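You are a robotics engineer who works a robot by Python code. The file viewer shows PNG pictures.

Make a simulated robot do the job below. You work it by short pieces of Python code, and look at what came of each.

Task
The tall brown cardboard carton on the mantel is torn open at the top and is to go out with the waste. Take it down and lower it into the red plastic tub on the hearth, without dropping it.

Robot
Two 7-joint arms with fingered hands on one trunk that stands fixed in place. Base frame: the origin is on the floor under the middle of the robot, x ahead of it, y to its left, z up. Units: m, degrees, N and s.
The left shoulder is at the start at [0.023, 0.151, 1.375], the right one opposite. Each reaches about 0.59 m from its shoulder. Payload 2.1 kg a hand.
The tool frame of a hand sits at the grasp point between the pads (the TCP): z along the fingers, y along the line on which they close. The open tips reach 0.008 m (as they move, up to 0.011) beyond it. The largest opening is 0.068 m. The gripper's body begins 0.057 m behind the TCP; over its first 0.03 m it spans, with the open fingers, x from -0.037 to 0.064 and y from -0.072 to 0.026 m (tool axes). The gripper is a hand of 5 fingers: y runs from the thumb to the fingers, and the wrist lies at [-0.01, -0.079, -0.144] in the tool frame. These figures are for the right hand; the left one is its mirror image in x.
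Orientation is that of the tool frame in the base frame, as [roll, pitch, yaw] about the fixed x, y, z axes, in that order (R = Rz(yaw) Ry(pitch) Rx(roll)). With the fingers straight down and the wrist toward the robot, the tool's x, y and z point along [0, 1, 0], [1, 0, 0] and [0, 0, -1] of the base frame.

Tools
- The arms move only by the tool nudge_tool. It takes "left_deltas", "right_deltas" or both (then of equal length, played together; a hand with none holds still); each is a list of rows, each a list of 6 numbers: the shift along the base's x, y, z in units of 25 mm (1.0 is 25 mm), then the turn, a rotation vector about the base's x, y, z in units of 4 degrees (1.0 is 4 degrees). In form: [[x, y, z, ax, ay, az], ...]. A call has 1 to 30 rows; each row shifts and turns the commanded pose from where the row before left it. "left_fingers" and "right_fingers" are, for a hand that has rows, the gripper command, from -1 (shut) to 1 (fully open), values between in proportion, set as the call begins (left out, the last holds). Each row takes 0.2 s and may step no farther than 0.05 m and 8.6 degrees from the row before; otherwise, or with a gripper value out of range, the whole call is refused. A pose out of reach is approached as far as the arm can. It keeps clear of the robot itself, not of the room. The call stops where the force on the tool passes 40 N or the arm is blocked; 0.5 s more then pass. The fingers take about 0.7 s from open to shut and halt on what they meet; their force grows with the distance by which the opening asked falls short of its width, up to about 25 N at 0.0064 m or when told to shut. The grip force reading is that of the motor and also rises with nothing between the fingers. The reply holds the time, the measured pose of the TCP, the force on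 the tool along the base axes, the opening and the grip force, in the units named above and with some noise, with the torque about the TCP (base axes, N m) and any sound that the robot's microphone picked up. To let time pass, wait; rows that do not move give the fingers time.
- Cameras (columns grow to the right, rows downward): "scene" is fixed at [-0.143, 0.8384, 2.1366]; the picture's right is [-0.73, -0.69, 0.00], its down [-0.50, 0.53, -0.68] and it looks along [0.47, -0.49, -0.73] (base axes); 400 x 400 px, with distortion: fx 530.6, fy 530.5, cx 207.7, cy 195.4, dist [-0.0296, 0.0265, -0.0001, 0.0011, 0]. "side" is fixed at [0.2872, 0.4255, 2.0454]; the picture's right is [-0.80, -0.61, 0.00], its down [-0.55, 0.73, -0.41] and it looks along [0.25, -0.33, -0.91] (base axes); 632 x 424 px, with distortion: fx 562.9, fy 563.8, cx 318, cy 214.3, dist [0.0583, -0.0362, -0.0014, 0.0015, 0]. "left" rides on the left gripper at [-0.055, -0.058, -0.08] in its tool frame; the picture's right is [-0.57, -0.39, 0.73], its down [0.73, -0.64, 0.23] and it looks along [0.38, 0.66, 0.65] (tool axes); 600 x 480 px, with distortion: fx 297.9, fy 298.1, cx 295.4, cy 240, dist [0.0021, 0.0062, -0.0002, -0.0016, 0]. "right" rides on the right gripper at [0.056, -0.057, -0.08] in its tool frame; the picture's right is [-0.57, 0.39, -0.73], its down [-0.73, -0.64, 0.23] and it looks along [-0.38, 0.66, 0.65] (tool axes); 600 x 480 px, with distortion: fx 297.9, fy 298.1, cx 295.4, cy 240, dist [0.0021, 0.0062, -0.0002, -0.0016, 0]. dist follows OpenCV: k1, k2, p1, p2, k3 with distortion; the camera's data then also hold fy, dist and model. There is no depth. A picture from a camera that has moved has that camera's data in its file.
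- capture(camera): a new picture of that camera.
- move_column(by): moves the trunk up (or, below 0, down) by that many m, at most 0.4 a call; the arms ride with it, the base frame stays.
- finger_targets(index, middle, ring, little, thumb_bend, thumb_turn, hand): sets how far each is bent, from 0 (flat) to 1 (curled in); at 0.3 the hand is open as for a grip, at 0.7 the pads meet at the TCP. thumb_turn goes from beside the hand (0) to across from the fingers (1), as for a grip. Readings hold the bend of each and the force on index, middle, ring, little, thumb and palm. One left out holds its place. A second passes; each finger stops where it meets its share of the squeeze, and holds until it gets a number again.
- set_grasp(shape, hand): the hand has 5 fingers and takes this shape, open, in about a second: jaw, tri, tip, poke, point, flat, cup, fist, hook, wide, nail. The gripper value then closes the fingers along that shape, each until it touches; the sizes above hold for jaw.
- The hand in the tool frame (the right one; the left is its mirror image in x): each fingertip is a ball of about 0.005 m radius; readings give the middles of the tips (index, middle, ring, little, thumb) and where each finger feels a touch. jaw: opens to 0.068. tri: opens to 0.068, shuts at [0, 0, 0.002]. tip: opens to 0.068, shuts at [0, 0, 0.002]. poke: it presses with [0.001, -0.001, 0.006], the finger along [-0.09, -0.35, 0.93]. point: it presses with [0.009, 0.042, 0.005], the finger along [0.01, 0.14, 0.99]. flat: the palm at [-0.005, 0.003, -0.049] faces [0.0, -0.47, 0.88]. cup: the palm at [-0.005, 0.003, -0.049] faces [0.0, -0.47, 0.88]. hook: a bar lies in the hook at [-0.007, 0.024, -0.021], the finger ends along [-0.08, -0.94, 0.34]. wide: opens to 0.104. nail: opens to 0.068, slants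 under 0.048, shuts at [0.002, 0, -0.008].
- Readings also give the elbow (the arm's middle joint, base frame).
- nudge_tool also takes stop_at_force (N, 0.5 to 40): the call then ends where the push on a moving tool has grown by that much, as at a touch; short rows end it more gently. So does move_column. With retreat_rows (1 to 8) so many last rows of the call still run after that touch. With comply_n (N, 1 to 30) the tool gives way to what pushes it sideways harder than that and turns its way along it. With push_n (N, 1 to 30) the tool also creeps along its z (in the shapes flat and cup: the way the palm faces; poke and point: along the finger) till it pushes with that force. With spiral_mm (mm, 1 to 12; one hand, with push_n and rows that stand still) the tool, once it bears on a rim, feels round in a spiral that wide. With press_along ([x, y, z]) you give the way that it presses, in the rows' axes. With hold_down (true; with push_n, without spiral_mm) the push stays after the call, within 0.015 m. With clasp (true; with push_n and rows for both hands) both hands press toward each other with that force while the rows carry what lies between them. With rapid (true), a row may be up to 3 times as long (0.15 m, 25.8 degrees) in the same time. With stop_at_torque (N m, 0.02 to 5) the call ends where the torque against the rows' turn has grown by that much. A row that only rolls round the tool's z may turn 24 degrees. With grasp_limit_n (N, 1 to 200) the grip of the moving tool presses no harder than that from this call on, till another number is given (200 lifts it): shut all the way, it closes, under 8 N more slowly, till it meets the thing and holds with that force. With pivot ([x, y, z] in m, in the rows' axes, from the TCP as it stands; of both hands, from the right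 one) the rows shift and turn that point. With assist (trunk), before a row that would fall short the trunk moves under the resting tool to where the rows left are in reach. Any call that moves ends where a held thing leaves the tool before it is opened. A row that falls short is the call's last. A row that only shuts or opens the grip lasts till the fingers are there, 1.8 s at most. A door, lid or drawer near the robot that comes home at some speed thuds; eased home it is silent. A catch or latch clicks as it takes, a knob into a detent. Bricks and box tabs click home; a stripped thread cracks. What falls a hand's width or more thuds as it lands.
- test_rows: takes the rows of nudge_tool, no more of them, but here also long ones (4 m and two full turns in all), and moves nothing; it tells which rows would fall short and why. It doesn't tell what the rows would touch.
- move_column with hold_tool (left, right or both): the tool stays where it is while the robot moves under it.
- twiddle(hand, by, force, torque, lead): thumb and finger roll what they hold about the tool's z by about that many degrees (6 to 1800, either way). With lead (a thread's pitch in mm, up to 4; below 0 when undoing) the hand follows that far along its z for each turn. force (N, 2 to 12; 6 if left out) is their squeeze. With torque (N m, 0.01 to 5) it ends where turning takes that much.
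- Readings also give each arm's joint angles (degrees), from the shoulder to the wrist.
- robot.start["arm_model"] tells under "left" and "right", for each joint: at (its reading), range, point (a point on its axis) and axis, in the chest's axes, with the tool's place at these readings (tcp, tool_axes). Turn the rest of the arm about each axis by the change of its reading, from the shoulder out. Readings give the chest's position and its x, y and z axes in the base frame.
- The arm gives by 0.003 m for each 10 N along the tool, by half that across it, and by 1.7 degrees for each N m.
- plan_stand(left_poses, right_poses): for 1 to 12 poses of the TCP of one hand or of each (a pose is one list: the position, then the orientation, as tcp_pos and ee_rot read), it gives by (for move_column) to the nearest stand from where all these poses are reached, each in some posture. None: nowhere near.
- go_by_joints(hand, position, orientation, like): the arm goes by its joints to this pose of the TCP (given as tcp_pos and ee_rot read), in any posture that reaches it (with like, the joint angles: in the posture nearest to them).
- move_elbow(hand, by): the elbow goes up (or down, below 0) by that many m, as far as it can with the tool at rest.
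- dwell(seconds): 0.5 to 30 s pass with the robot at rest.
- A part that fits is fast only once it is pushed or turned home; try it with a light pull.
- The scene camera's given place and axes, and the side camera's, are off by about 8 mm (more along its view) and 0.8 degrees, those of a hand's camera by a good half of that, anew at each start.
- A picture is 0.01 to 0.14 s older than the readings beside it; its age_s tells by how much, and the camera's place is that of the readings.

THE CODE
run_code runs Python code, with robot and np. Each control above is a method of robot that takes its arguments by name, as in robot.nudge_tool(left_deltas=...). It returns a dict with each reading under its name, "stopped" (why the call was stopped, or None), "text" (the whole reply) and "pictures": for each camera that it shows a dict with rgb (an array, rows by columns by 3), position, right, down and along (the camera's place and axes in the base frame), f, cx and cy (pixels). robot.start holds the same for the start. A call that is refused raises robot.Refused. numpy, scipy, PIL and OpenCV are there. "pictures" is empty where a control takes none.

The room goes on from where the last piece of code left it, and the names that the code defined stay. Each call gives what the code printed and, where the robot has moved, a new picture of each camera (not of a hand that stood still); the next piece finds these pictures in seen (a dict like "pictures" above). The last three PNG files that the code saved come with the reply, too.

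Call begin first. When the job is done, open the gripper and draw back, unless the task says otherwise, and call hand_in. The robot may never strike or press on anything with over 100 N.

Request:
begin()

```text
The code runs in /workdir/runs/start0.
time_s: 0.0
left_tcp_pos: [0.2466, 0.2738, 1.5286]
left_ee_rot: [-179.9, 0.0, 89.9]
left_force: [0.7, -0.7, 0.5]
left_torque: [-0.05, -0.01, -0.05]
left_width: 0.0679
left_grip_force: 0.1
left_shape: jaw
left_bend: [0.3, 0.3, 0.3, 0.3, 0.3, 0.97]
left_finger forces: [0.0, 0.0, 0.1, 0.0, 0.1, 0.0]
left_fingertips: [[-0.0036, 0.0383, 0.0021], [0.0066, 0.0396, 0.0033], [0.0175, 0.0381, 0.0003], [0.0278, 0.0367, -0.012], [-0.0004, -0.0392, 0.0012]]
left_joint angles: [3.9, 126.7, 44.6, 80.5, 118.8, -98.7, 16.4]
left_elbow: [0.0334, 0.3143, 1.5203]
right_tcp_pos: [0.3584, -0.0112, 1.5397]
right_ee_rot: [180.0, 0.0, 90.0]
right_force: [0.3, -0.4, 0.2]
right_torque: [0.0, 0.0, -0.03]
right_width: 0.0679
right_grip_force: 0.1
right_shape: jaw
right_bend: [0.3, 0.3, 0.3, 0.3, 0.3, 0.97]
right_finger forces: [0.1, 0.0, 0.0, 0.1, 0.0, 0.0]
right_fingertips: [[0.0043, 0.038, 0.0023], [-0.007, 0.0391, 0.0032], [-0.0176, 0.0399, 0.0003], [-0.0276, 0.0368, -0.0123], [0.0002, -0.0392, 0.001]]
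right_joint angles: [137.3, -3.0, -74.6, 31.6, -97.7, 105.8, -145.1]
right_elbow: [0.1655, -0.1156, 1.5366]
trunk travel left (down, up): [-0.614, 0.289]
chest position: [0.0059, 0.0034, 1.3748]
chest axes: [[0.9999, 0.0, -0.015], [0.0, 1.0, -0.0018], [0.015, 0.0018, 0.9999]]
at 0 s; pictures: scene, right, left, side
```

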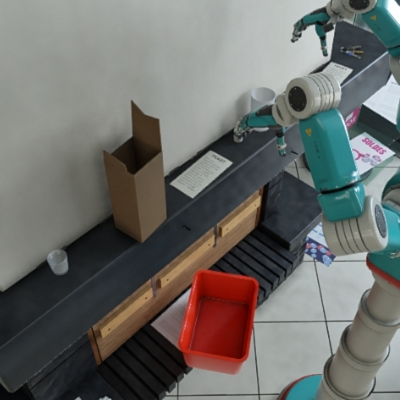

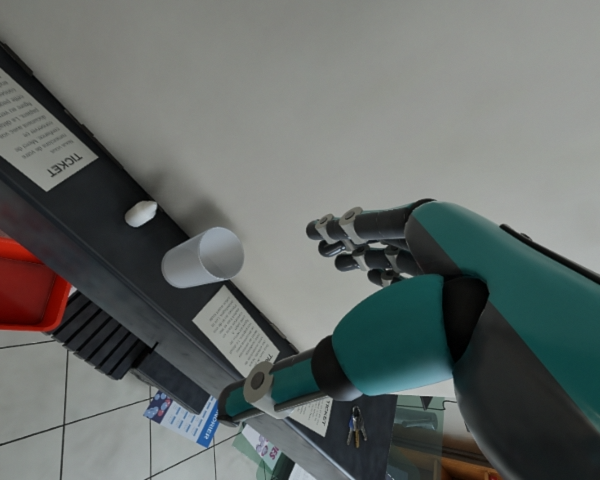

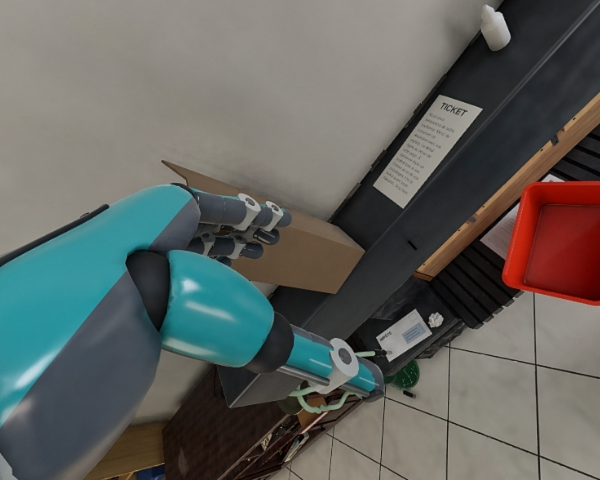

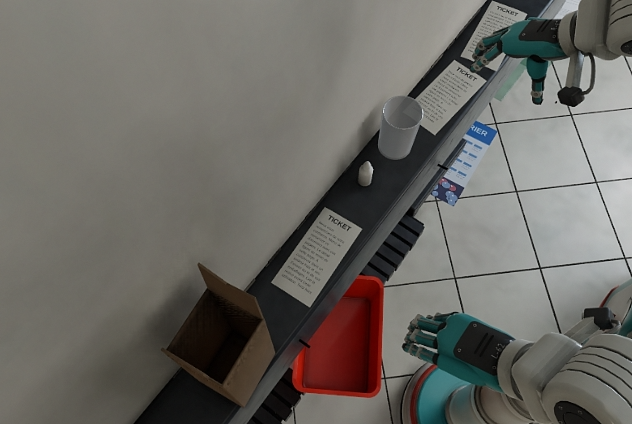

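```python
from PIL import Image
import cv2, json
S=robot.start
print(S.keys())
for k,v in S['pictures'].items():
    print(k,{a:(b if a!='rgb' else b.shape) for a,b in v.items()})
    Image.fromarray(v['rgb']).save(f's0_{k}.png')
print(S['arm_model'])
def up(img,box,s,name):
    x0,y0,x1,y1=box
    im=Image.fromarray(img[y0:y1,x0:x1]).resize(((x1-x0)*s,(y1-y0)*s),Image.BICUBIC); im.save(name)
up(S['pictures']['scene']['rgb'],(80,80,280,400),4,'a.png')
up(S['pictures']['side']['rgb'],(140,240,420,424),4,'b.png')
up(S['pictures']['left']['rgb'],(140,130,600,330),3,'c.png')
```

```text
dict_keys(['stopped', 'text', 'time_s', 'left_tcp_pos', 'left_ee_rot', 'left_force', 'left_torque', 'left_width', 'left_grip_force', 'left_shape', 'left_bend', 'left_finger forces', 'left_fingertips', 'left_joint angles', 'left_elbow', 'right_tcp_pos', 'right_ee_rot', 'right_force', 'right_torque', 'right_width', 'right_grip_force', 'right_shape', 'right_bend', 'right_finger forces', 'right_fingertips', 'right_joint angles', 'right_elbow', 'trunk travel left (down, up)', 'chest position', 'chest axes', 'pictures', 'arm_model'])
scene {'position': array([-0.143 ,  0.8384,  2.1366]), 'right': array([-0.7257, -0.688 ,  0.    ]), 'down': array([-0.5041,  0.5318, -0.6805]), 'along': array([ 0.4682, -0.4939, -0.7327]), 'f': 530.6, 'cx': 207.7, 'cy': 195.4, 'fy': 530.5, 'dist': array([-0.0296,  0.0265, -0.0001,  0.0011,  0.    ]), 'model': 'radial', 'age_s': 0.046, 'rgb': (400, 400, 3)}
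right {'position': array([0.3001, 0.0439, 1.6194]), 'right': array([ 0.3874, -0.5656,  0.728 ]), 'down': array([-0.641 , -0.7329, -0.2283]), 'along': array([ 0.6627, -0.3781, -0.6465]), 'f': 297.9, 'cx': 295.4, 'cy': 240.0, 'fy': 298.1, 'dist': array([ 0.0021,  0.0062, -0.0002, -0.0016,  0.    ]), 'model': 'radial', 'age_s': 0.045, 'rgb': (480, 600, 3)}
left {'position': array([0.189 , 0.218 , 1.6082]), 'right': array([-0.388 , -0.5654, -0.7278]), 'down': array([-0.6391,  0.7341, -0.2296]), 'along': array([ 0.664 ,  0.376 , -0.6462]), 'f': 297.9, 'cx': 295.4, 'cy': 240.0, 'fy': 298.1, 'dist': array([ 0.0021,  0.0062, -0.0002, -0.0016,  0.    ]), 'model': 'radial', 'age_s': 0.026, 'rgb': (480, 600, 3)}
side {'position': array([0.2872, 0.4255, 2.0454]), 'right': array([-0.7956, -0.6058,  0.    ]), 'down': array([-0.5524,  0.7254, -0.4107]), 'along': array([ 0.2488, -0.3267, -0.9118]), 'f': 562.9, 'cx': 318.0, 'cy': 214.3, 'fy': 563.8, 'dist': array([ 0.0583, -0.0362, -0.0014,  0.0015,  0.    ]), 'model': 'radial', 'age_s': 0.094, 'rgb': (424, 632, 3)}
{'left': {'at': [3.94, 126.68, 44.56, 80.48, 118.85, -98.71, 16.44], 'range': [[-66.0, 170.0], [-23.0, 147.0], [-147.0, 147.0], [2.0, 144.0], [-164.0, 164.0], [-115.0, 115.0], [-172.0, 172.0]], 'point': [[0.016, 0.0892, 0.0004], [0.016, 0.1484, 0.0005], [0.0132, 0.2009, 0.0396], [0.0237, 0.3127, 0.1464], [0.062, 0.3163, 0.2041], [0.1517, 0.2776, 0.3003], [0.1855, 0.2778, 0.2569]], 'axis': [[0.0, -1.0, -0.0018], [0.9974, -0.0001, 0.0716], [0.0428, -0.801, -0.5972], [0.7407, 0.4265, -0.519], [-0.6541, 0.2819, -0.7019], [-0.2234, -0.9586, -0.1769], [-0.6153, -0.0021, 0.7883]], 'slides': [False, False, False, False, False, False, False], 'tcp': [0.2333, 0.2681, 0.1578], 'tool_axes': [[0.0003, 1.0, 0.0029], [0.9999, -0.0004, 0.017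], [0.017, 0.0029, -0.9999]]}, 'right': {'at': [137.3, -3.05, -74.59, 31.57, -97.74, 105.83, -145.12], 'range': [[-66.0, 170.0], [-23.0, 147.0], [-147.0, 147.0], [2.0, 144.0], [-164.0, 164.0], [-115.0, 115.0], [-172.0, 172.0]], 'point': [[0.016, -0.0941, 0.0], [0.016, -0.1533, -0.0001], [0.0603, -0.1499, 0.0482], [0.1576, -0.1176, 0.1643], [0.2009, -0.1023, 0.2163], [0.2632, -0.0272, 0.3125], [0.2971, -0.0271, 0.2692]], 'axis': [[0.0, -1.0, -0.0018], [0.7369, 0.0012, -0.676], [0.675, 0.0519, 0.736], [-0.7009, -0.2665, 0.6616], [0.4545, 0.548, 0.7022], [-0.4502, 0.8216, -0.3497], [0.6154, 0.0018, -0.7882]], 'slides': [False, False, False, False, False, False, False], 'tcp': [0.3449, -0.0169, 0.1701], 'tool_axes': [[0.0006, 1.0, 0.0027], [0.9999, -0.0006, 0.0172], [0.0172, 0.0027, -0.9998]]}}
at 0 s; pictures: a.png, b.png, c.png
```

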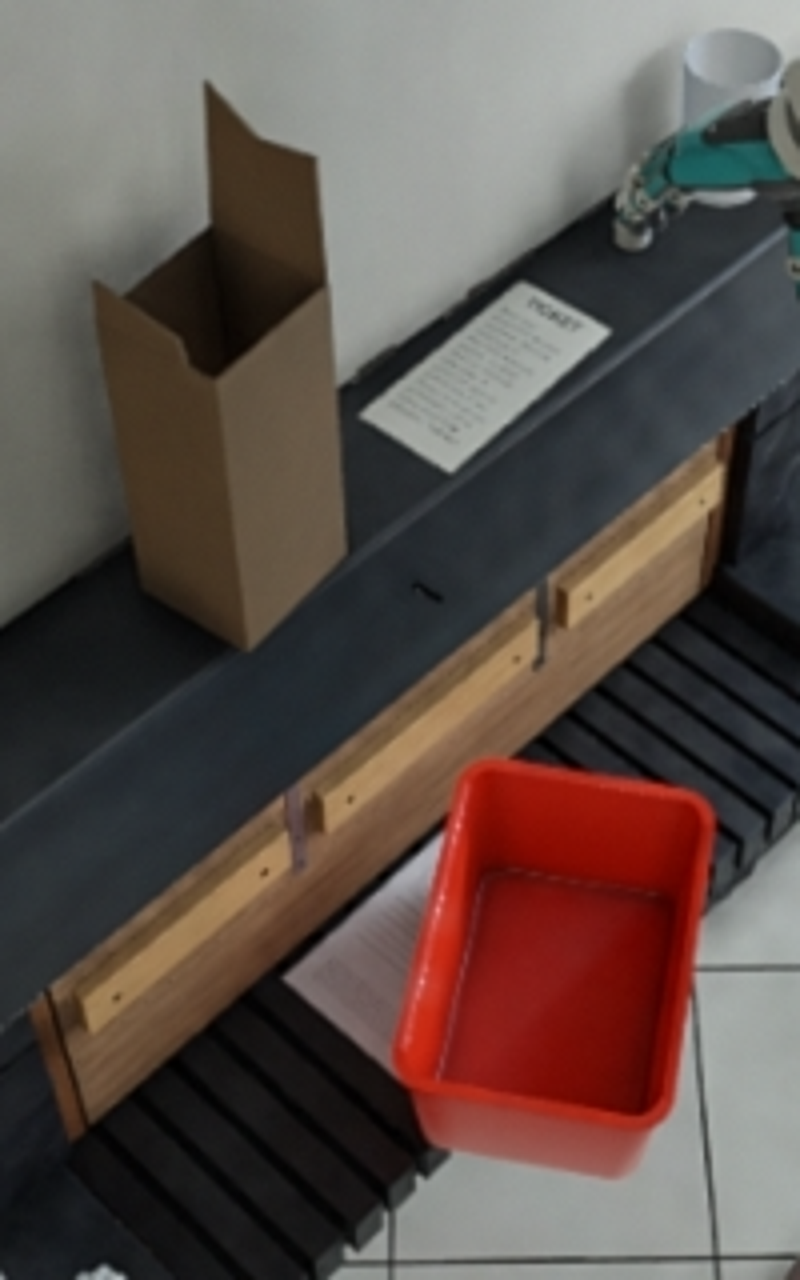

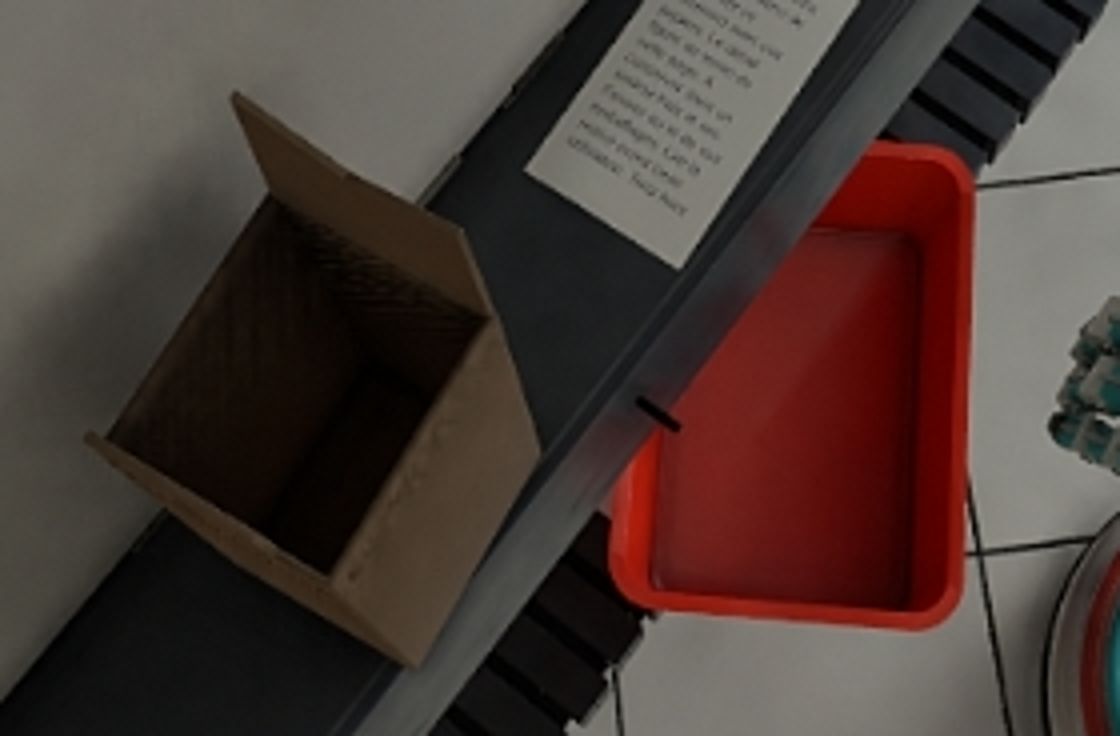

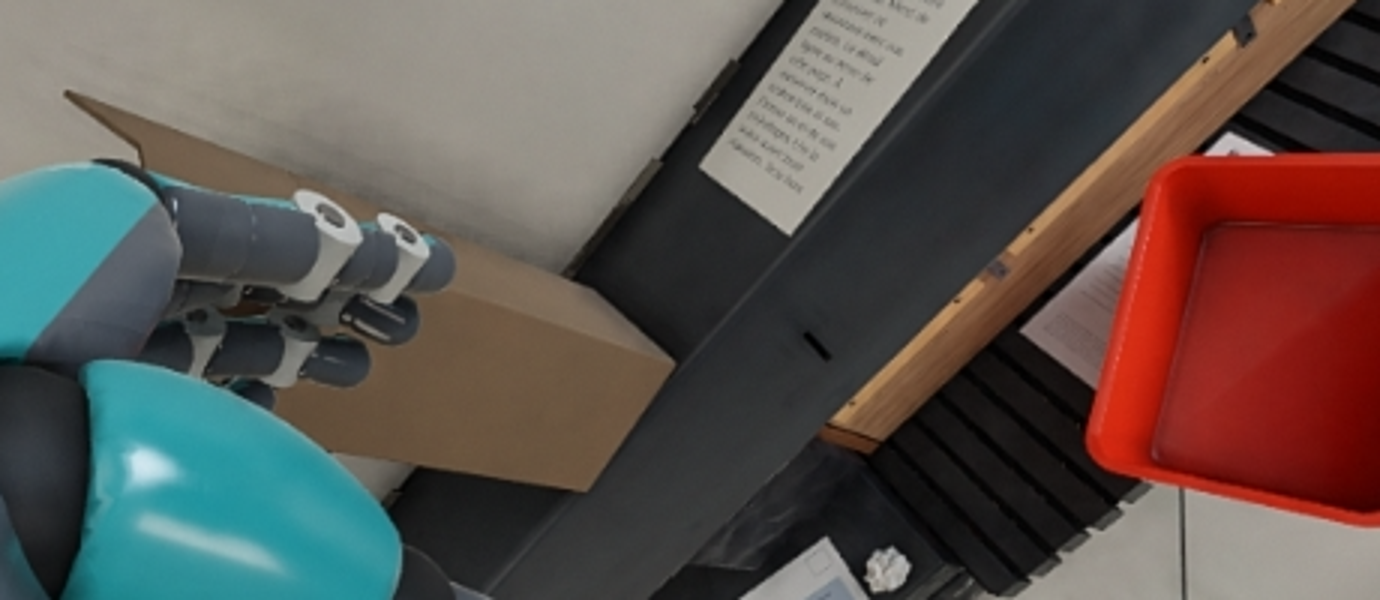

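```python
def ray(cam,uv):
    K=np.array([[cam['f'],0,cam['cx']],[0,cam['fy'],cam['cy']],[0,0,1]])
    p=cv2.undistortPoints(np.array([[uv]],float),K,np.array(cam['dist']))[0,0]
    d=np.array(cam['along'])+p[0]*np.array(cam['right'])+p[1]*np.array(cam['down'])
    return np.array(cam['position']),d/np.linalg.norm(d)
def tri(obs):
    A=np.zeros((3,3));b=np.zeros(3);rs=[]
    for c,uv in obs:
        o,d=ray(c,uv);M=np.eye(3)-np.outer(d,d);A+=M;b+=M@o;rs.append((o,M))
    p=np.linalg.solve(A,b)
    return p,[round(float(np.linalg.norm(M@(p-o))),4) for o,M in rs]
def proj(cam,P):
    P=np.atleast_2d(P)-np.array(cam['position'])
    X=np.stack([P@cam['right'],P@cam['down'],P@cam['along']],1)
    K=np.array([[cam['f'],0,cam['cx']],[0,cam['fy'],cam['cy']],[0,0,1]])
    return cv2.projectPoints(X,np.zeros(3),np.zeros(3),K,np.array(cam['dist']))[0][:,0]
def onz(cam,uv,z):
    o,d=ray(cam,uv);return o+d*(z-o[2])/d[2]
P0=S['pictures']
sc=lambda u,v:(P0['scene'],(80+(u+.5)/4-.5,80+(v+.5)/4-.5))
sd=lambda u,v:(P0['side'],(140+(u+.5)/4-.5,240+(v+.5)/4-.5))
lf=lambda u,v:(P0['left'],(140+(u+.5)/3-.5,130+(v+.5)/3-.5))
np.set_printoptions(precision=4,suppress=True)
pts={'FRB':[sc(347,553),sd(540,452),lf(675,363)],
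'FLB':[sc(247,651),sd(415,668),lf(587,491)],
'FRT':[sc(327,284),sd(494,319)],
'FLT':[sc(217,379),sd(332,578)],
'BRT':[sc(212,226),sd(271,195)],
'Rflap back':[sc(207,81),sd(235,92),lf(66,93)],
'Rflap front':[sc(316,156),sd(461,228)],
'Rflap mid':[sc(257,137),sd(347,174)],
'Lflap back':[sc(95,281),sd(86,436)],
'tick BL':[sc(360,415),sd(526,170),lf(699,166)],
'tick FL':[sc(451,473),sd(679,268),lf(790,236)],
'nail':[sc(441,600),sd(679,428),lf(829,358)],
'nail base':[sc(414,586),sd(639,400),lf(806,334)],
'tub rim A(near-right)':[sc(711,800),sd(968,160)],
'tub rim B(near-left)':[sc(664,1122),sd(950,622)],
'tub rim C(far-left)':[sc(398,1075),sd(617,595),lf(1092,462)],
'tub rim D':[sc(468,765),lf(1160,165)],
'tub bot A':[sc(672,897),sd(915,235)],
'tub bot D':[sc(485,870),lf(1208,225)],
'tub bot C':[sd(655,587),lf(1152,455)],
}
for k,o in pts.items(): print(k,*tri(o))
```

```text
FRB [0.4358 0.3442 1.242 ] [0.0121, 0.0097, 0.0056]
FLB [0.4252 0.4266 1.2394] [0.0131, 0.0104, 0.0052]
FRT [0.4253 0.3533 1.4609] [0.0087, 0.0087]
FLT [0.4176 0.4283 1.4563] [0.0094, 0.0094]
BRT [0.495  0.3637 1.4611] [0.0091, 0.0091]
Rflap back [0.4985 0.3533 1.5319] [0.0121, 0.01, 0.004]
Rflap front [0.4283 0.3512 1.5347] [0.0084, 0.0084]
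Rflap mid [0.46   0.3574 1.5313] [0.0093, 0.0093]
Lflap back [0.484  0.44   1.4813] [0.0101, 0.0101]
tick BL [0.5046 0.2672 1.2442] [0.013, 0.0099, 0.0064]
tick FL [0.4358 0.2623 1.2431] [0.012, 0.0087, 0.006]
nail [0.4087 0.2995 1.185 ] [0.0121, 0.0091, 0.0061]
nail base [0.4288 0.3001 1.1813] [0.0131, 0.0101, 0.0064]
tub rim A(near-right) [ 0.4364 -0.0353  0.6007] [0.0096, 0.0096]
tub rim B(near-left) [0.2783 0.21   0.5821] [0.0088, 0.0088]
tub rim C(far-left) [0.4633 0.3091 0.535 ] [0.0181, 0.0121, 0.0124]
tub rim D [0.67   0.0274 0.4723] [0.0119, 0.0119]
tub bot A [ 0.4496 -0.0124  0.4547] [0.0101, 0.0101]
tub bot D [0.6404 0.034  0.3288] [0.0136, 0.0136]
tub bot C [0.4597 0.2708 0.3678] [0.0116, 0.0116]
at 0 s; pictures: none, as the robot has not moved
```

```python
from scipy.spatial.transform import Rotation as Rot
last=S
def R_of(e): return Rot.from_euler('xyz',e,degrees=True).as_matrix()
def e_of(R): return Rot.from_matrix(R).as_euler('xyz',degrees=True)
def pose(h,r=None):
    r=r or last
    return np.array(r[h+'_tcp_pos'],float),R_of(r[h+'_ee_rot'])
def rows_to(p0,R0,p1,R1,step=0.02,astep=5,n=None):
    dp=np.array(p1)-p0; rv=Rot.from_matrix(R1@R0.T).as_rotvec(degrees=True)
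    n=n or max(1,int(np.ceil(max(np.linalg.norm(dp)/step,np.linalg.norm(rv)/astep))))
    return [list(map(float,np.r_[dp/n/0.025,rv/n/4]))]*n
def Rside(pitch=0,yaw=0):
    R=np.array([[0,0,-1],[0,1,0],[1,0,0]],float).T
    return Rot.from_euler('z',yaw,degrees=True).as_matrix()@Rot.from_euler('y',pitch,degrees=True).as_matrix()@R
def brief(r,hs=('left','right')):
    print('t',r['time_s'],'stopped',r['stopped'],'chest',r.get('chest position'))
    for h in hs:
        print(h,*[f"{k}={r.get(h+'_'+k)}" for k in ['tcp_pos','ee_rot','force','torque','width','grip_force','finger forces','elbow','joint angles']])
p,R=pose('left')
for pit in (0,20,35):
    print(pit,e_of(Rside(pit)))
    rows=rows_to(p,R,[0.33,0.39,1.45],Rside(pit),n=12)+rows_to(np.array([0.33,0.39,1.45]),Rside(pit),[0.46,0.39,1.42],Rside(pit),n=4)
    print(robot.test_rows(left_deltas=rows)['text'])
    for yaw in (0,-30):
        print(pit,yaw,robot.plan_stand(left_poses=[[0.42,0.14,0.6]+list(map(float,e_of(Rside(pit,yaw))))])['text'])
p,R=pose('right')
print(robot.test_rows(right_deltas=rows_to(p,R,[0.22,-0.25,1.5],R,n=10))['text'])
```

```text
solution.py:74: UserWarning: Gimbal lock detected. Setting third angle to zero since it is not possible to uniquely determine all angles.
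0 [-0. 90.  0.]
every row is in reach
left fingertips at the last pose, as now bent (base frame): [[0.461, 0.426, 1.423], [0.462, 0.427, 1.412], [0.459, 0.427, 1.401], [0.447, 0.425, 1.391], [0.46, 0.349, 1.419]]
0 0 by: -0.5
0 -30 by: -0.5
20 [180.  70. 180.]
every row is in reach
left fingertips at the last pose, as now bent (base frame): [[0.462, 0.426, 1.422], [0.459, 0.427, 1.412], [0.453, 0.427, 1.402], [0.438, 0.425, 1.397], [0.46, 0.349, 1.419]]
20 0 by: -0.6
20 -30 by: -0.5
35 [180.  55. 180.]
every row is in reach
left fingertips at the last pose, as now bent (base frame): [[0.463, 0.426, 1.421], [0.457, 0.427, 1.412], [0.449, 0.427, 1.404], [0.433, 0.425, 1.403], [0.46, 0.349, 1.419]]
35 0 by: -0.5
35 -30 by: -0.5
every row is in reach
right fingertips at the last pose, as now bent (base frame): [[0.256, -0.248, 1.497], [0.257, -0.259, 1.496], [0.257, -0.27, 1.499], [0.255, -0.28, 1.511], [0.179, -0.252, 1.498]]
at 0 s; pictures: scene, side
```

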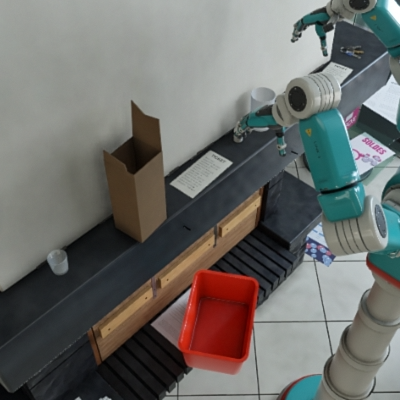

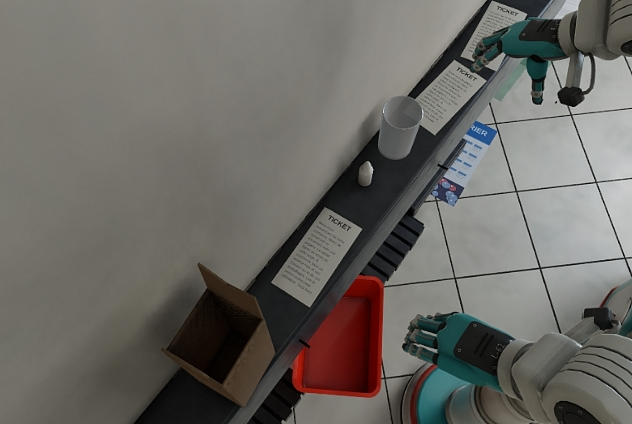

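```python
import warnings; warnings.filterwarnings('ignore')
views=[]
def keep(r,tag,cams=('left','right','scene','side')):
    for c in cams:
        if c in r['pictures']:
            v=dict(r['pictures'][c]); v['cam']=c; v['tag']=tag; views.append(v)
keep(S,'s0')
def go(h,p1,R1,step=0.02,astep=5,**kw):
    global last
    p0,R0=pose(h)
    rows=rows_to(p0,R0,p1,R1,step,astep)
    for i in range(0,len(rows),30):
        last=robot.nudge_tool(**{h+'_deltas':rows[i:i+30]},**kw)
        if last['stopped']: print('STOP',last['stopped']);break
    return last
p,R=pose('right')
r=go('right',[0.22,-0.25,1.5],R)
brief(r)
r=go('left',[0.29,0.36,1.48],Rside(20))
brief(r); print(r['text']); print(r['pictures'].keys())
```

```text
t 4.0 stopped None chest [0.0065, -0.0001, 1.3747]
left tcp_pos=[0.2451, 0.2715, 1.527] ee_rot=[-179.9, 0.0, 89.9] force=[-0.1, 0.3, -0.3] torque=[0.04, 0.0, 0.01] width=0.0679 grip_force=0.0 finger forces=[0.0, 0.1, 0.0, 0.0, 0.0, 0.1] elbow=[0.0318, 0.3173, 1.5176] joint angles=[3.7, 126.7, 44.5, 80.1, 118.9, -98.7, 16.1]
right tcp_pos=[0.2177, -0.2543, 1.5031] ee_rot=[-179.9, 0.1, 89.9] force=[0.7, -0.1, 0.3] torque=[-0.01, -0.04, 0.03] width=0.0679 grip_force=0.0 finger forces=[0.1, 0.0, 0.1, 0.0, 0.1, 0.0] elbow=[0.0657, -0.3428, 1.4733] joint angles=[156.6, 67.5, -88.0, 98.0, -73.9, 116.5, -145.5]
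t 9.3 stopped None chest [0.0068, 0.0004, 1.3747]
left tcp_pos=[0.2893, 0.3599, 1.4823] ee_rot=[179.6, 69.9, 179.4] force=[0.1, -0.4, -0.5] torque=[-0.01, -0.02, 0.01] width=0.0677 grip_force=0.0 finger forces=[0.1, 0.1, 0.0, 0.0, 0.0, 0.1] elbow=[0.0488, 0.368, 1.3674] joint angles=[25.2, 81.8, 29.9, 127.2, 44.9, -101.4, 122.4]
right tcp_pos=[0.218, -0.2538, 1.5031] ee_rot=[-179.9, 0.1, 90.0] force=[0.6, 0.3, -0.7] torque=[0.03, -0.01, -0.01] width=0.0679 grip_force=0.0 finger forces=[0.0, 0.0, 0.0, 0.1, 0.0, 0.0] elbow=[0.0657, -0.3428, 1.4733] joint angles=[156.6, 67.5, -88.0, 98.0, -73.9, 116.5, -145.5]
time_s: 9.3
left_tcp_pos: [0.2893, 0.3599, 1.4823]
left_ee_rot: [179.6, 69.9, 179.4]
left_force: [0.1, -0.4, -0.5]
left_torque: [-0.01, -0.02, 0.01]
left_width: 0.0677
left_grip_force: 0.0
left_shape: jaw
left_bend: [0.3, 0.3, 0.3, 0.3, 0.3, 0.97]
left_finger forces: [0.1, 0.1, 0.0, 0.0, 0.0, 0.1]
left_fingertips: [[-0.0036, 0.0383, 0.0021], [0.0066, 0.0396, 0.0033], [0.0175, 0.0381, 0.0003], [0.0278, 0.0367, -0.012], [-0.0004, -0.0392, 0.0012]]
left_joint angles: [25.2, 81.8, 29.9, 127.2, 44.9, -101.4, 122.4]
left_elbow: [0.0488, 0.368, 1.3674]
right_tcp_pos: [0.218, -0.2538, 1.5031]
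right_ee_rot: [-179.9, 0.1, 90.0]
right_force: [0.6, 0.3, -0.7]
right_torque: [0.03, -0.01, -0.01]
right_width: 0.0679
right_grip_force: 0.0
right_shape: jaw
right_bend: [0.3, 0.3, 0.3, 0.3, 0.3, 0.97]
right_finger forces: [0.0, 0.0, 0.0, 0.1, 0.0, 0.0]
right_fingertips: [[0.0043, 0.038, 0.0023], [-0.007, 0.0391, 0.0032], [-0.0176, 0.0399, 0.0003], [-0.0281, 0.0375, -0.0124], [0.0002, -0.0392, 0.001]]
right_joint angles: [156.6, 67.5, -88.0, 98.0, -73.9, 116.5, -145.5]
right_elbow: [0.0657, -0.3428, 1.4733]
left joints allow a turn about the tool's z of: [270.0, -50.0]
trunk travel left (down, up): [-0.614, 0.289]
chest position: [0.0068, 0.0004, 1.3747]
chest axes: [[0.9999, 0.0, -0.0142], [0.0, 1.0, -0.0003], [0.0142, 0.0003, 0.9999]]
dict_keys([])
at 9 s; pictures: scene, right, left, side
```

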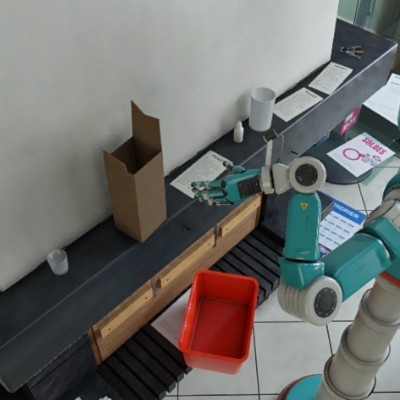

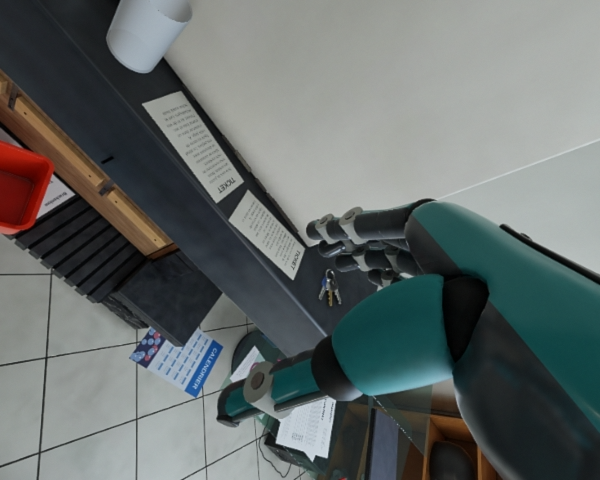

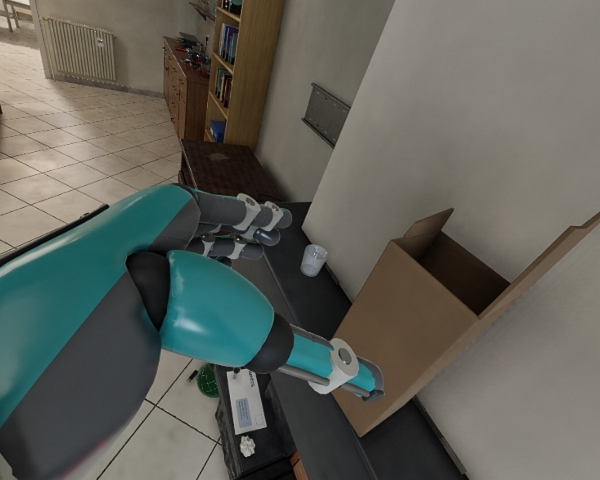

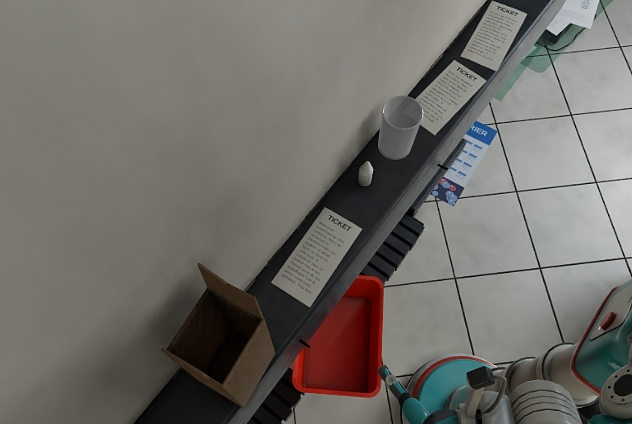

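```python
keep({'pictures':seen},'s1')
last=robot.set_grasp(shape='wide',hand='left'); print(last['left_fingertips'],last['left_width'],last['left_bend'])
def snap(tag,cams=('left',)):
    for c in cams:
        r=robot.capture(camera=c); keep(r,tag,(c,))
        Image.fromarray(r['pictures'][c]['rgb']).save(f'{tag}_{c}.png')
def test(h,wps):
    p,R=pose(h);rows=[]
    for p1,R1 in wps:
        rows+=rows_to(p,R,p1,R1,0.04,8);p,R=np.array(p1,float),R1
    t=robot.test_rows(**{h+'_deltas':rows[:30]})['text'];print(len(rows),t);return t.startswith('every')
W=[([0.28,0.42,1.44],Rside(30,-25)),([0.29,0.26,1.44],Rside(35,0)),([0.27,0.30,1.50],Rside(65,-20))]
if test('left',W):
    for i,(p1,R1) in enumerate(W):
        r=go('left',p1,R1); brief(r,('left',))
        robot.dwell(seconds=0.5); snap(f'v{i}')
```

```text
[[-0.0043, 0.0544, -0.0072], [0.0074, 0.0563, -0.0086], [0.0176, 0.0546, -0.011], [0.0303, 0.0498, -0.0221], [0.0005, -0.056, -0.0089]] 0.0957 [0.11, 0.15, 0.12, 0.02, 0.0, 1.0]
14 every row is in reach
left fingertips at the last pose, as now bent (base frame): [[0.289, 0.352, 1.509], [0.279, 0.356, 1.505], [0.269, 0.36, 1.503], [0.252, 0.36, 1.509], [0.246, 0.249, 1.508]]
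t 12.2 stopped None chest [0.005, 0.0006, 1.3746]
left tcp_pos=[0.2784, 0.4202, 1.4396] ee_rot=[-179.9, 60.3, 155.3] force=[-0.7, -0.1, 0.3] torque=[-0.01, 0.02, -0.03] width=0.1033 grip_force=0.1 finger forces=[0.0, 0.1, 0.0, 0.0, 0.1, 0.0] elbow=[0.0652, 0.3575, 1.3128] joint angles=[23.5, 65.4, 50.8, 103.6, 59.0, -96.9, 69.8]
t 15.5 stopped None chest [0.0068, -0.0002, 1.3738]
left tcp_pos=[0.2932, 0.261, 1.4388] ee_rot=[-179.9, 54.7, 180.0] force=[-0.4, 0.8, -0.7] torque=[0.01, -0.02, 0.0] width=0.1033 grip_force=0.0 finger forces=[0.0, 0.0, 0.0, 0.0, 0.1, 0.1] elbow=[0.0302, 0.3303, 1.4995] joint angles=[7.3, 120.4, 29.7, 136.5, 74.0, -94.8, 159.8]
t 18.3 stopped None chest [0.0066, 0.0001, 1.3738]
left tcp_pos=[0.267, 0.3001, 1.5001] ee_rot=[179.8, 25.2, 159.7] force=[-0.4, -0.2, 1.2] torque=[-0.01, 0.03, 0.02] width=0.1033 grip_force=0.1 finger forces=[0.1, 0.0, 0.0, 0.1, 0.0, 0.0] elbow=[0.0207, 0.3245, 1.512] joint angles=[10.8, 124.6, 33.8, 100.0, 96.9, -99.6, 95.1]
at 19 s; pictures: scene, left, side, v0_left.png, v1_left.png, v2_left.png
```

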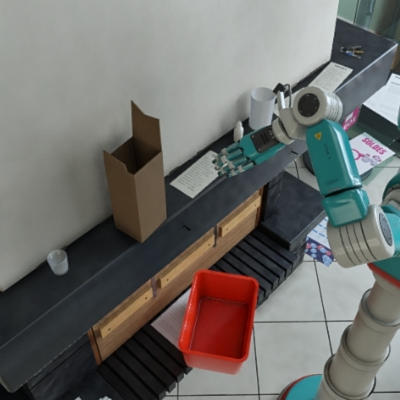

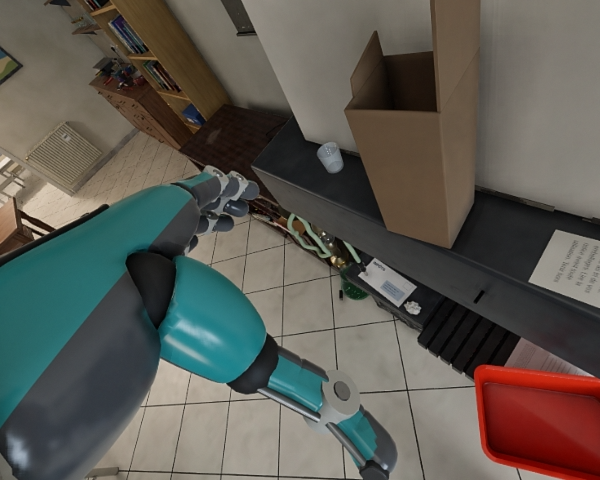

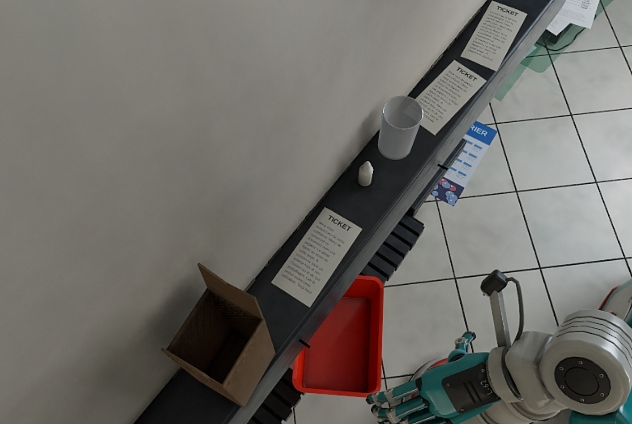

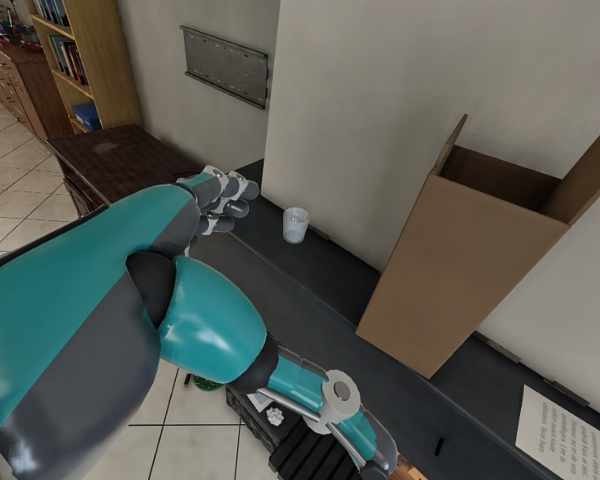

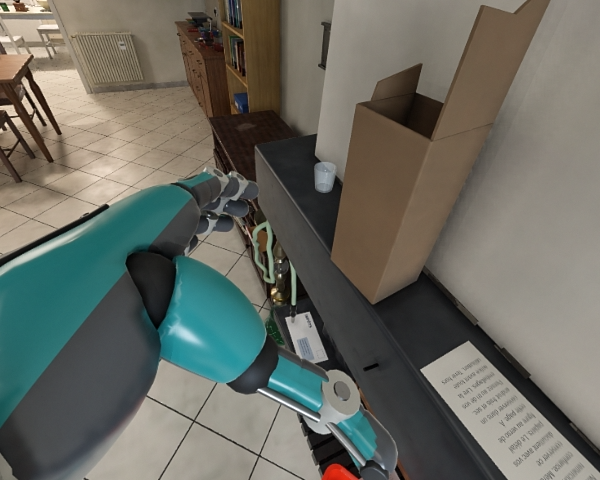

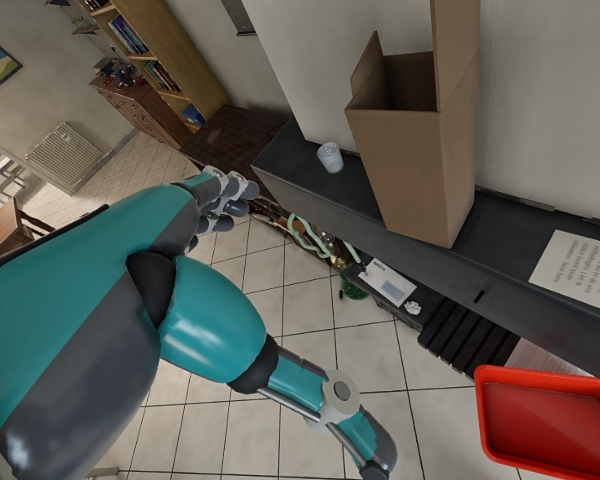

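```python
from scipy.optimize import least_squares
V={(v['tag'],v['cam']):v for v in views}
print(V.keys())
obs=[]
def add(tag,cam,d):
    for k,uv in d.items(): obs.append((tag,cam,k,np.array(uv,float)))
for k,o in pts.items():
    if k.startswith('tub'): continue
    for c,uv in o:
        cam=[n for n in P0 if P0[n] is c][0]; obs.append(('s0',cam,k,np.array(uv)))
add('s1','left',{'FRB':(360,437),'FRT':(478,318),'FLT':(391,240),'BRB':(415,396),'Lflap back':(453,209),'Rflap front':(571,226)})
add('v0','left',{'FRB':(429,378),'FLB':(356,334),'FLT':(429,174),'FRT':(569,226),'Lflap back':(466,114),'tick BL':(524,384),'tick FL':(515,445),'nail base':(442,438),'nail':(436,455)})
add('v1','left',{'FRB':(373,304),'FLB':(331,258),'FLT':(356,103),'FRT':(431,141),'BRT':(494,123),'BRB':(417,279),'Lflap back':(422,63),'Rflap front':(482,5),'tick BL':(469,341),'tick FL':(420,370),'nail base':(378,365),'nail':(364,369)})
add('v2','left',{'FRB':(451,248),'FLB':(387,230),'FLT':(345,110),'FRT':(440,112),'BRB':(474,202),'BRT':(479,53),'Lflap back':(376,30),'tick BL':(555,230),'tick FL':(528,281),'nail base':(484,291),'nail':(475,302)})
CN=['left','right','scene','side']
def corr(v,x):
    B=np.stack([v['right'],v['down'],v['along']],1)
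    B2=B@Rot.from_rotvec(x[3:]).as_matrix()
    w=dict(v); w['position']=np.array(v['position'])+B@x[:3]; w['right'],w['down'],w['along']=B2.T
    return w
def BA(obs,fixz={}):
    names=sorted({o[2] for o in obs})
    X0=np.array([tri([(V[(t,c)],uv) for t,c,k,uv in obs if k==n])[0] for n in names])
    hv=sorted({(t,c) for t,c,k,uv in obs if c in('left','right')})
    def cams(x):
        out={}
        for key in {(t,c) for t,c,k,uv in obs}:
            e=x[6*CN.index(key[1]):][:6].copy()
            if key in hv: e=e+x[24+6*hv.index(key):][:6]
            out[key]=corr(V[key],e)
        return out
    n0=24+6*len(hv)
    def res(x):
        X=x[n0:].reshape(-1,3);C=cams(x);r=[]
        for t,c,k,uv in obs: r+=list((proj(C[(t,c)],X[names.index(k)])[0]-uv)/0.8)
        for i,c in enumerate(CN):
            s=0.55 if i<2 else 1
            r+=list(x[6*i:6*i+3]/(0.007*s))+list(x[6*i+3:6*i+6]/np.radians(0.7*s))
        for i in range(len(hv)):
            r+=list(x[24+6*i:][:3]/0.0005)+list(x[24+6*i+3:][:3]/np.radians(0.1))
        for k,z in fixz.items(): r.append((X[names.index(k),2]-z)/0.002)
        return np.array(r)
    s=least_squares(res,np.r_[np.zeros(n0),X0.ravel()],loss='soft_l1',x_scale=0.01)
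    X=dict(zip(names,s.x[n0:].reshape(-1,3)));E={c:s.x[6*i:6*i+6] for i,c in enumerate(CN)}
    r=res(s.x)[:2*len(obs)].reshape(-1,2)*0.8
    print('rms',np.sqrt((r**2).mean()))
    for o,e in zip(obs,r):
        if np.linalg.norm(e)>1.8: print('  big',o[:3],e)
    for c in CN: print(c,E[c][:3],np.degrees(E[c][3:]))
    for n in names: print(n,X[n])
    return X,E
X,E=BA(obs)
for k,o in pts.items():
    if k.startswith('tub'):
        print(k,*tri([(corr(c,E[[n for n in P0 if P0[n] is c][0]]),uv) for c,uv in o]))
```

```text
dict_keys([('s0', 'left'), ('s0', 'right'), ('s0', 'scene'), ('s0', 'side'), ('s1', 'left'), ('s1', 'right'), ('s1', 'scene'), ('s1', 'side'), ('v0', 'left'), ('v1', 'left'), ('v2', 'left')])
rms 1.2905313186868135
  big ('s0', 'side', 'FLT') [0.0063 2.2057]
  big ('s0', 'side', 'Rflap front') [-0.1517  1.8494]
  big ('s1', 'left', 'BRB') [-10.3957   8.5026]
  big ('v1', 'left', 'BRT') [-1.8129  0.8137]
  big ('v2', 'left', 'BRT') [-0.1387 -4.7624]
left [-0.0003  0.0052 -0.0029] [-0.2509 -0.0641  0.2669]
right [ 0.  0. -0.] [0. 0. 0.]
scene [0.0022 0.0111 0.0093] [ 0.0607  0.6782 -0.3496]
side [-0.0052  0.0049 -0.0074] [0.5111 0.2948 0.1286]
BRB [0.4988 0.3526 1.2456]
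BRT [0.4998 0.355  1.4378]
FLB [0.4165 0.4259 1.24  ]
FLT [0.4152 0.4259 1.4389]
FRB [0.4287 0.3436 1.24  ]
FRT [0.4275 0.345  1.4385]
Lflap back [0.4854 0.4358 1.4639]
Rflap back [0.4918 0.354  1.5291]
Rflap front [0.4289 0.3459 1.514 ]
Rflap mid [0.4625 0.3504 1.5108]
nail [0.4011 0.2991 1.1832]
nail base [0.422  0.299  1.1786]
tick BL [0.4984 0.2665 1.2398]
tick FL [0.4294 0.2617 1.2389]
tub rim A(near-right) [ 0.438  -0.0686  0.5477] [0.0004, 0.0004]
tub rim B(near-left) [0.2734 0.1903 0.543 ] [0.0013, 0.0013]
tub rim C(far-left) [0.4523 0.3062 0.5409] [0.0017, 0.0021, 0.0036]
tub rim D [0.6263 0.0445 0.5298] [0.0018, 0.0018]
tub bot A [ 0.4515 -0.0465  0.3967] [0.0, 0.0]
tub bot D [0.5983 0.05   0.3905] [0.0024, 0.0024]
tub bot C [0.4541 0.2724 0.385 ] [0.001, 0.001]
at 19 s; pictures: none, as the robot has not moved
```

```python
def Rdown(yaw=0,pitch=0):
    return Rot.from_euler('z',yaw,degrees=True).as_matrix()@Rot.from_euler('y',pitch,degrees=True).as_matrix()@R_of([180,0,90])
fr=(X['FRT']+X['FRB'])/2; fl=(X['FLT']+X['FLB'])/2
ey=fl-fr; ey[2]=0; wid=np.linalg.norm(ey); ey/=wid; ex=np.array([ey[1],-ey[0],0]); yawc=np.degrees(np.arctan2(ex[1],ex[0]))
wc=(X['FRT']+X['FLT'])/2
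G=wc+ex*0.0015-ey*0.008+np.array([0,0,-0.025])
print(wid,yawc,wc,G)
Rg=Rdown(yawc)
pl=lambda p,R:[*map(float,p),*map(float,e_of(R))]
test('left',[([0.30,0.34,1.53],Rg),(G+[0,0,0.09],Rg),(G,Rg)])
print(robot.plan_stand(left_poses=[pl(G,Rg),pl(G+[0,0,0.1],Rg),pl([0.27,0.3,1.44],Rg)])['text'])
for yw in (8,-10,30):
    print(robot.plan_stand(left_poses=[pl([0.40,0.11,0.56],Rdown(yw)),pl([0.40,0.11,0.76],Rdown(yw)),pl([0.27,0.25,0.8],Rdown(yw))])['text'])
img=seen['side']['rgb'].astype(float); img=np.clip((img/255)**0.5*255*1.2,0,255).astype(np.uint8)
up(img,(150,250,300,420),5,'a.png')
up(V[('v1','left')]['rgb'],(320,0,560,200),4,'b.png')
```

```text
0.08246669430083524 8.516895809321532 [0.4213 0.3855 1.4387] [0.424  0.3778 1.4137]
16 left hand would fall short: row 11, 12, 13 (row 11: joint 2 at its end (1 is at the shoulder); short by 0.024 m and 0.0 degrees; the last pose is in reach with the trunk moved by 0.05 m; with assist the robot looks for a place from which the rows are in reach)
left fingertips at the last pose, as now bent (base frame): [[0.482, 0.381, 1.424], [0.48, 0.391, 1.424], [0.479, 0.403, 1.426], [0.473, 0.414, 1.44], [0.37, 0.368, 1.425]]
by: None
by: -0.6
by: -0.5
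by: -0.6
at 19 s; pictures: scene, side, a.png, b.png
```

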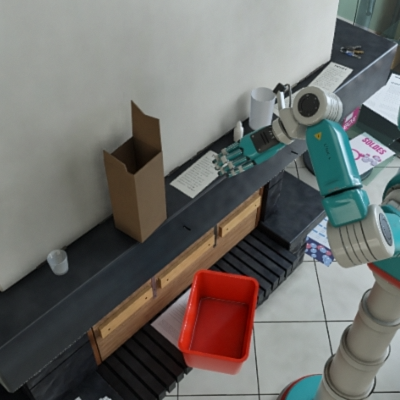

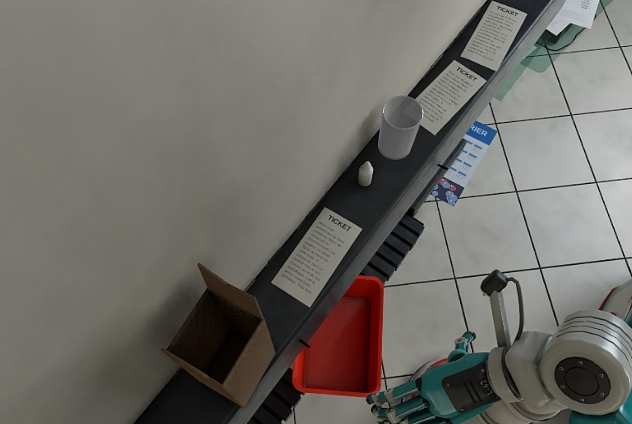

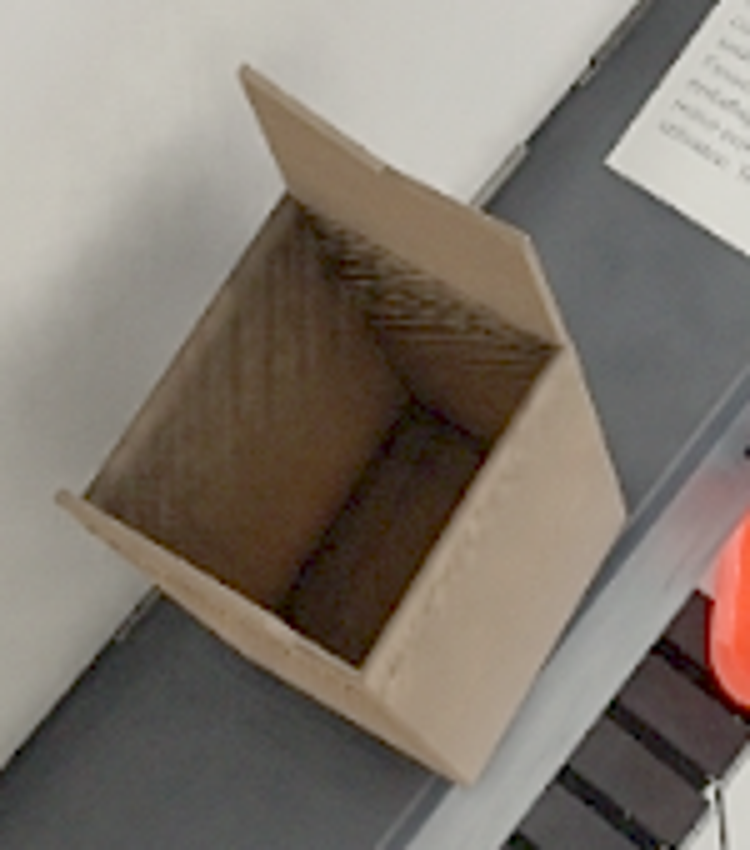

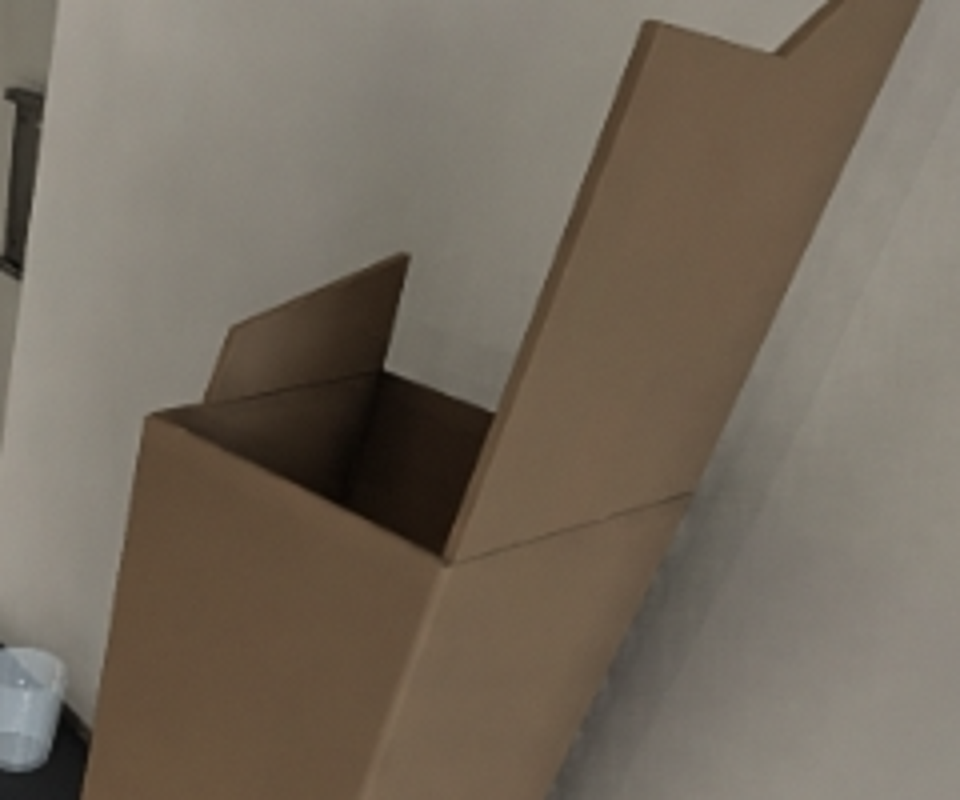

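```python
last=robot.set_grasp(shape='jaw',hand='left')
last=robot.move_column(by=0.08); brief(last)
test('left',[([0.33,0.35,1.54],Rg),(G+[0,0,0.07],Rg),(G,Rg),(G+[0,0,0.02],Rg),([0.29,0.36,1.435],Rg)])
for q in ([0.27,0.3,1.44],[0.29,0.36,1.44],[0.30,0.25,1.44],G,G+[0,0,0.07]):
    print(q,robot.plan_stand(left_poses=[pl(q,Rg)])['text'])
```

```text
t 21.2 stopped None chest [0.0028, 0.0003, 1.4548]
left tcp_pos=[0.2687, 0.2992, 1.5807] ee_rot=[-180.0, 25.2, 159.9] force=[0.7, 0.1, 0.2] torque=[0.01, 0.02, 0.01] width=0.0636 grip_force=0.0 finger forces=[0.0, 0.1, 0.1, 0.1, 0.1, 0.1] elbow=[0.0058, 0.3103, 1.6044] joint angles=[13.9, 130.1, 25.0, 99.7, 101.5, -92.6, 94.5]
right tcp_pos=[0.219, -0.2534, 1.5793] ee_rot=[-179.9, 0.0, 90.0] force=[-0.6, -0.6, -0.3] torque=[-0.06, -0.06, -0.02] width=0.0679 grip_force=0.0 finger forces=[0.0, 0.0, 0.1, 0.1, 0.1, 0.0] elbow=[0.0628, -0.3459, 1.5504] joint angles=[157.6, 67.8, -90.6, 98.4, -73.6, 115.3, -145.8]
19 left hand would fall short: row 12 (row 12: the arm is stretched; short by 0.009 m and 0.0 degrees; another posture of the arm reaches the last pose; with assist the robot looks for a place from which the rows are in reach)
left fingertips at the last pose, as now bent (base frame): [[0.329, 0.361, 1.433], [0.327, 0.372, 1.432], [0.326, 0.383, 1.435], [0.322, 0.393, 1.447], [0.252, 0.354, 1.434]]
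[0.27, 0.3, 1.44] by: 0.0
[0.29, 0.36, 1.44] by: 0.0
[0.3, 0.25, 1.44] by: 0.0
[0.424  0.3778 1.4137] by: 0.1
[0.424  0.3778 1.4837] by: 0.2
at 21 s; pictures: scene, right, left, side
```

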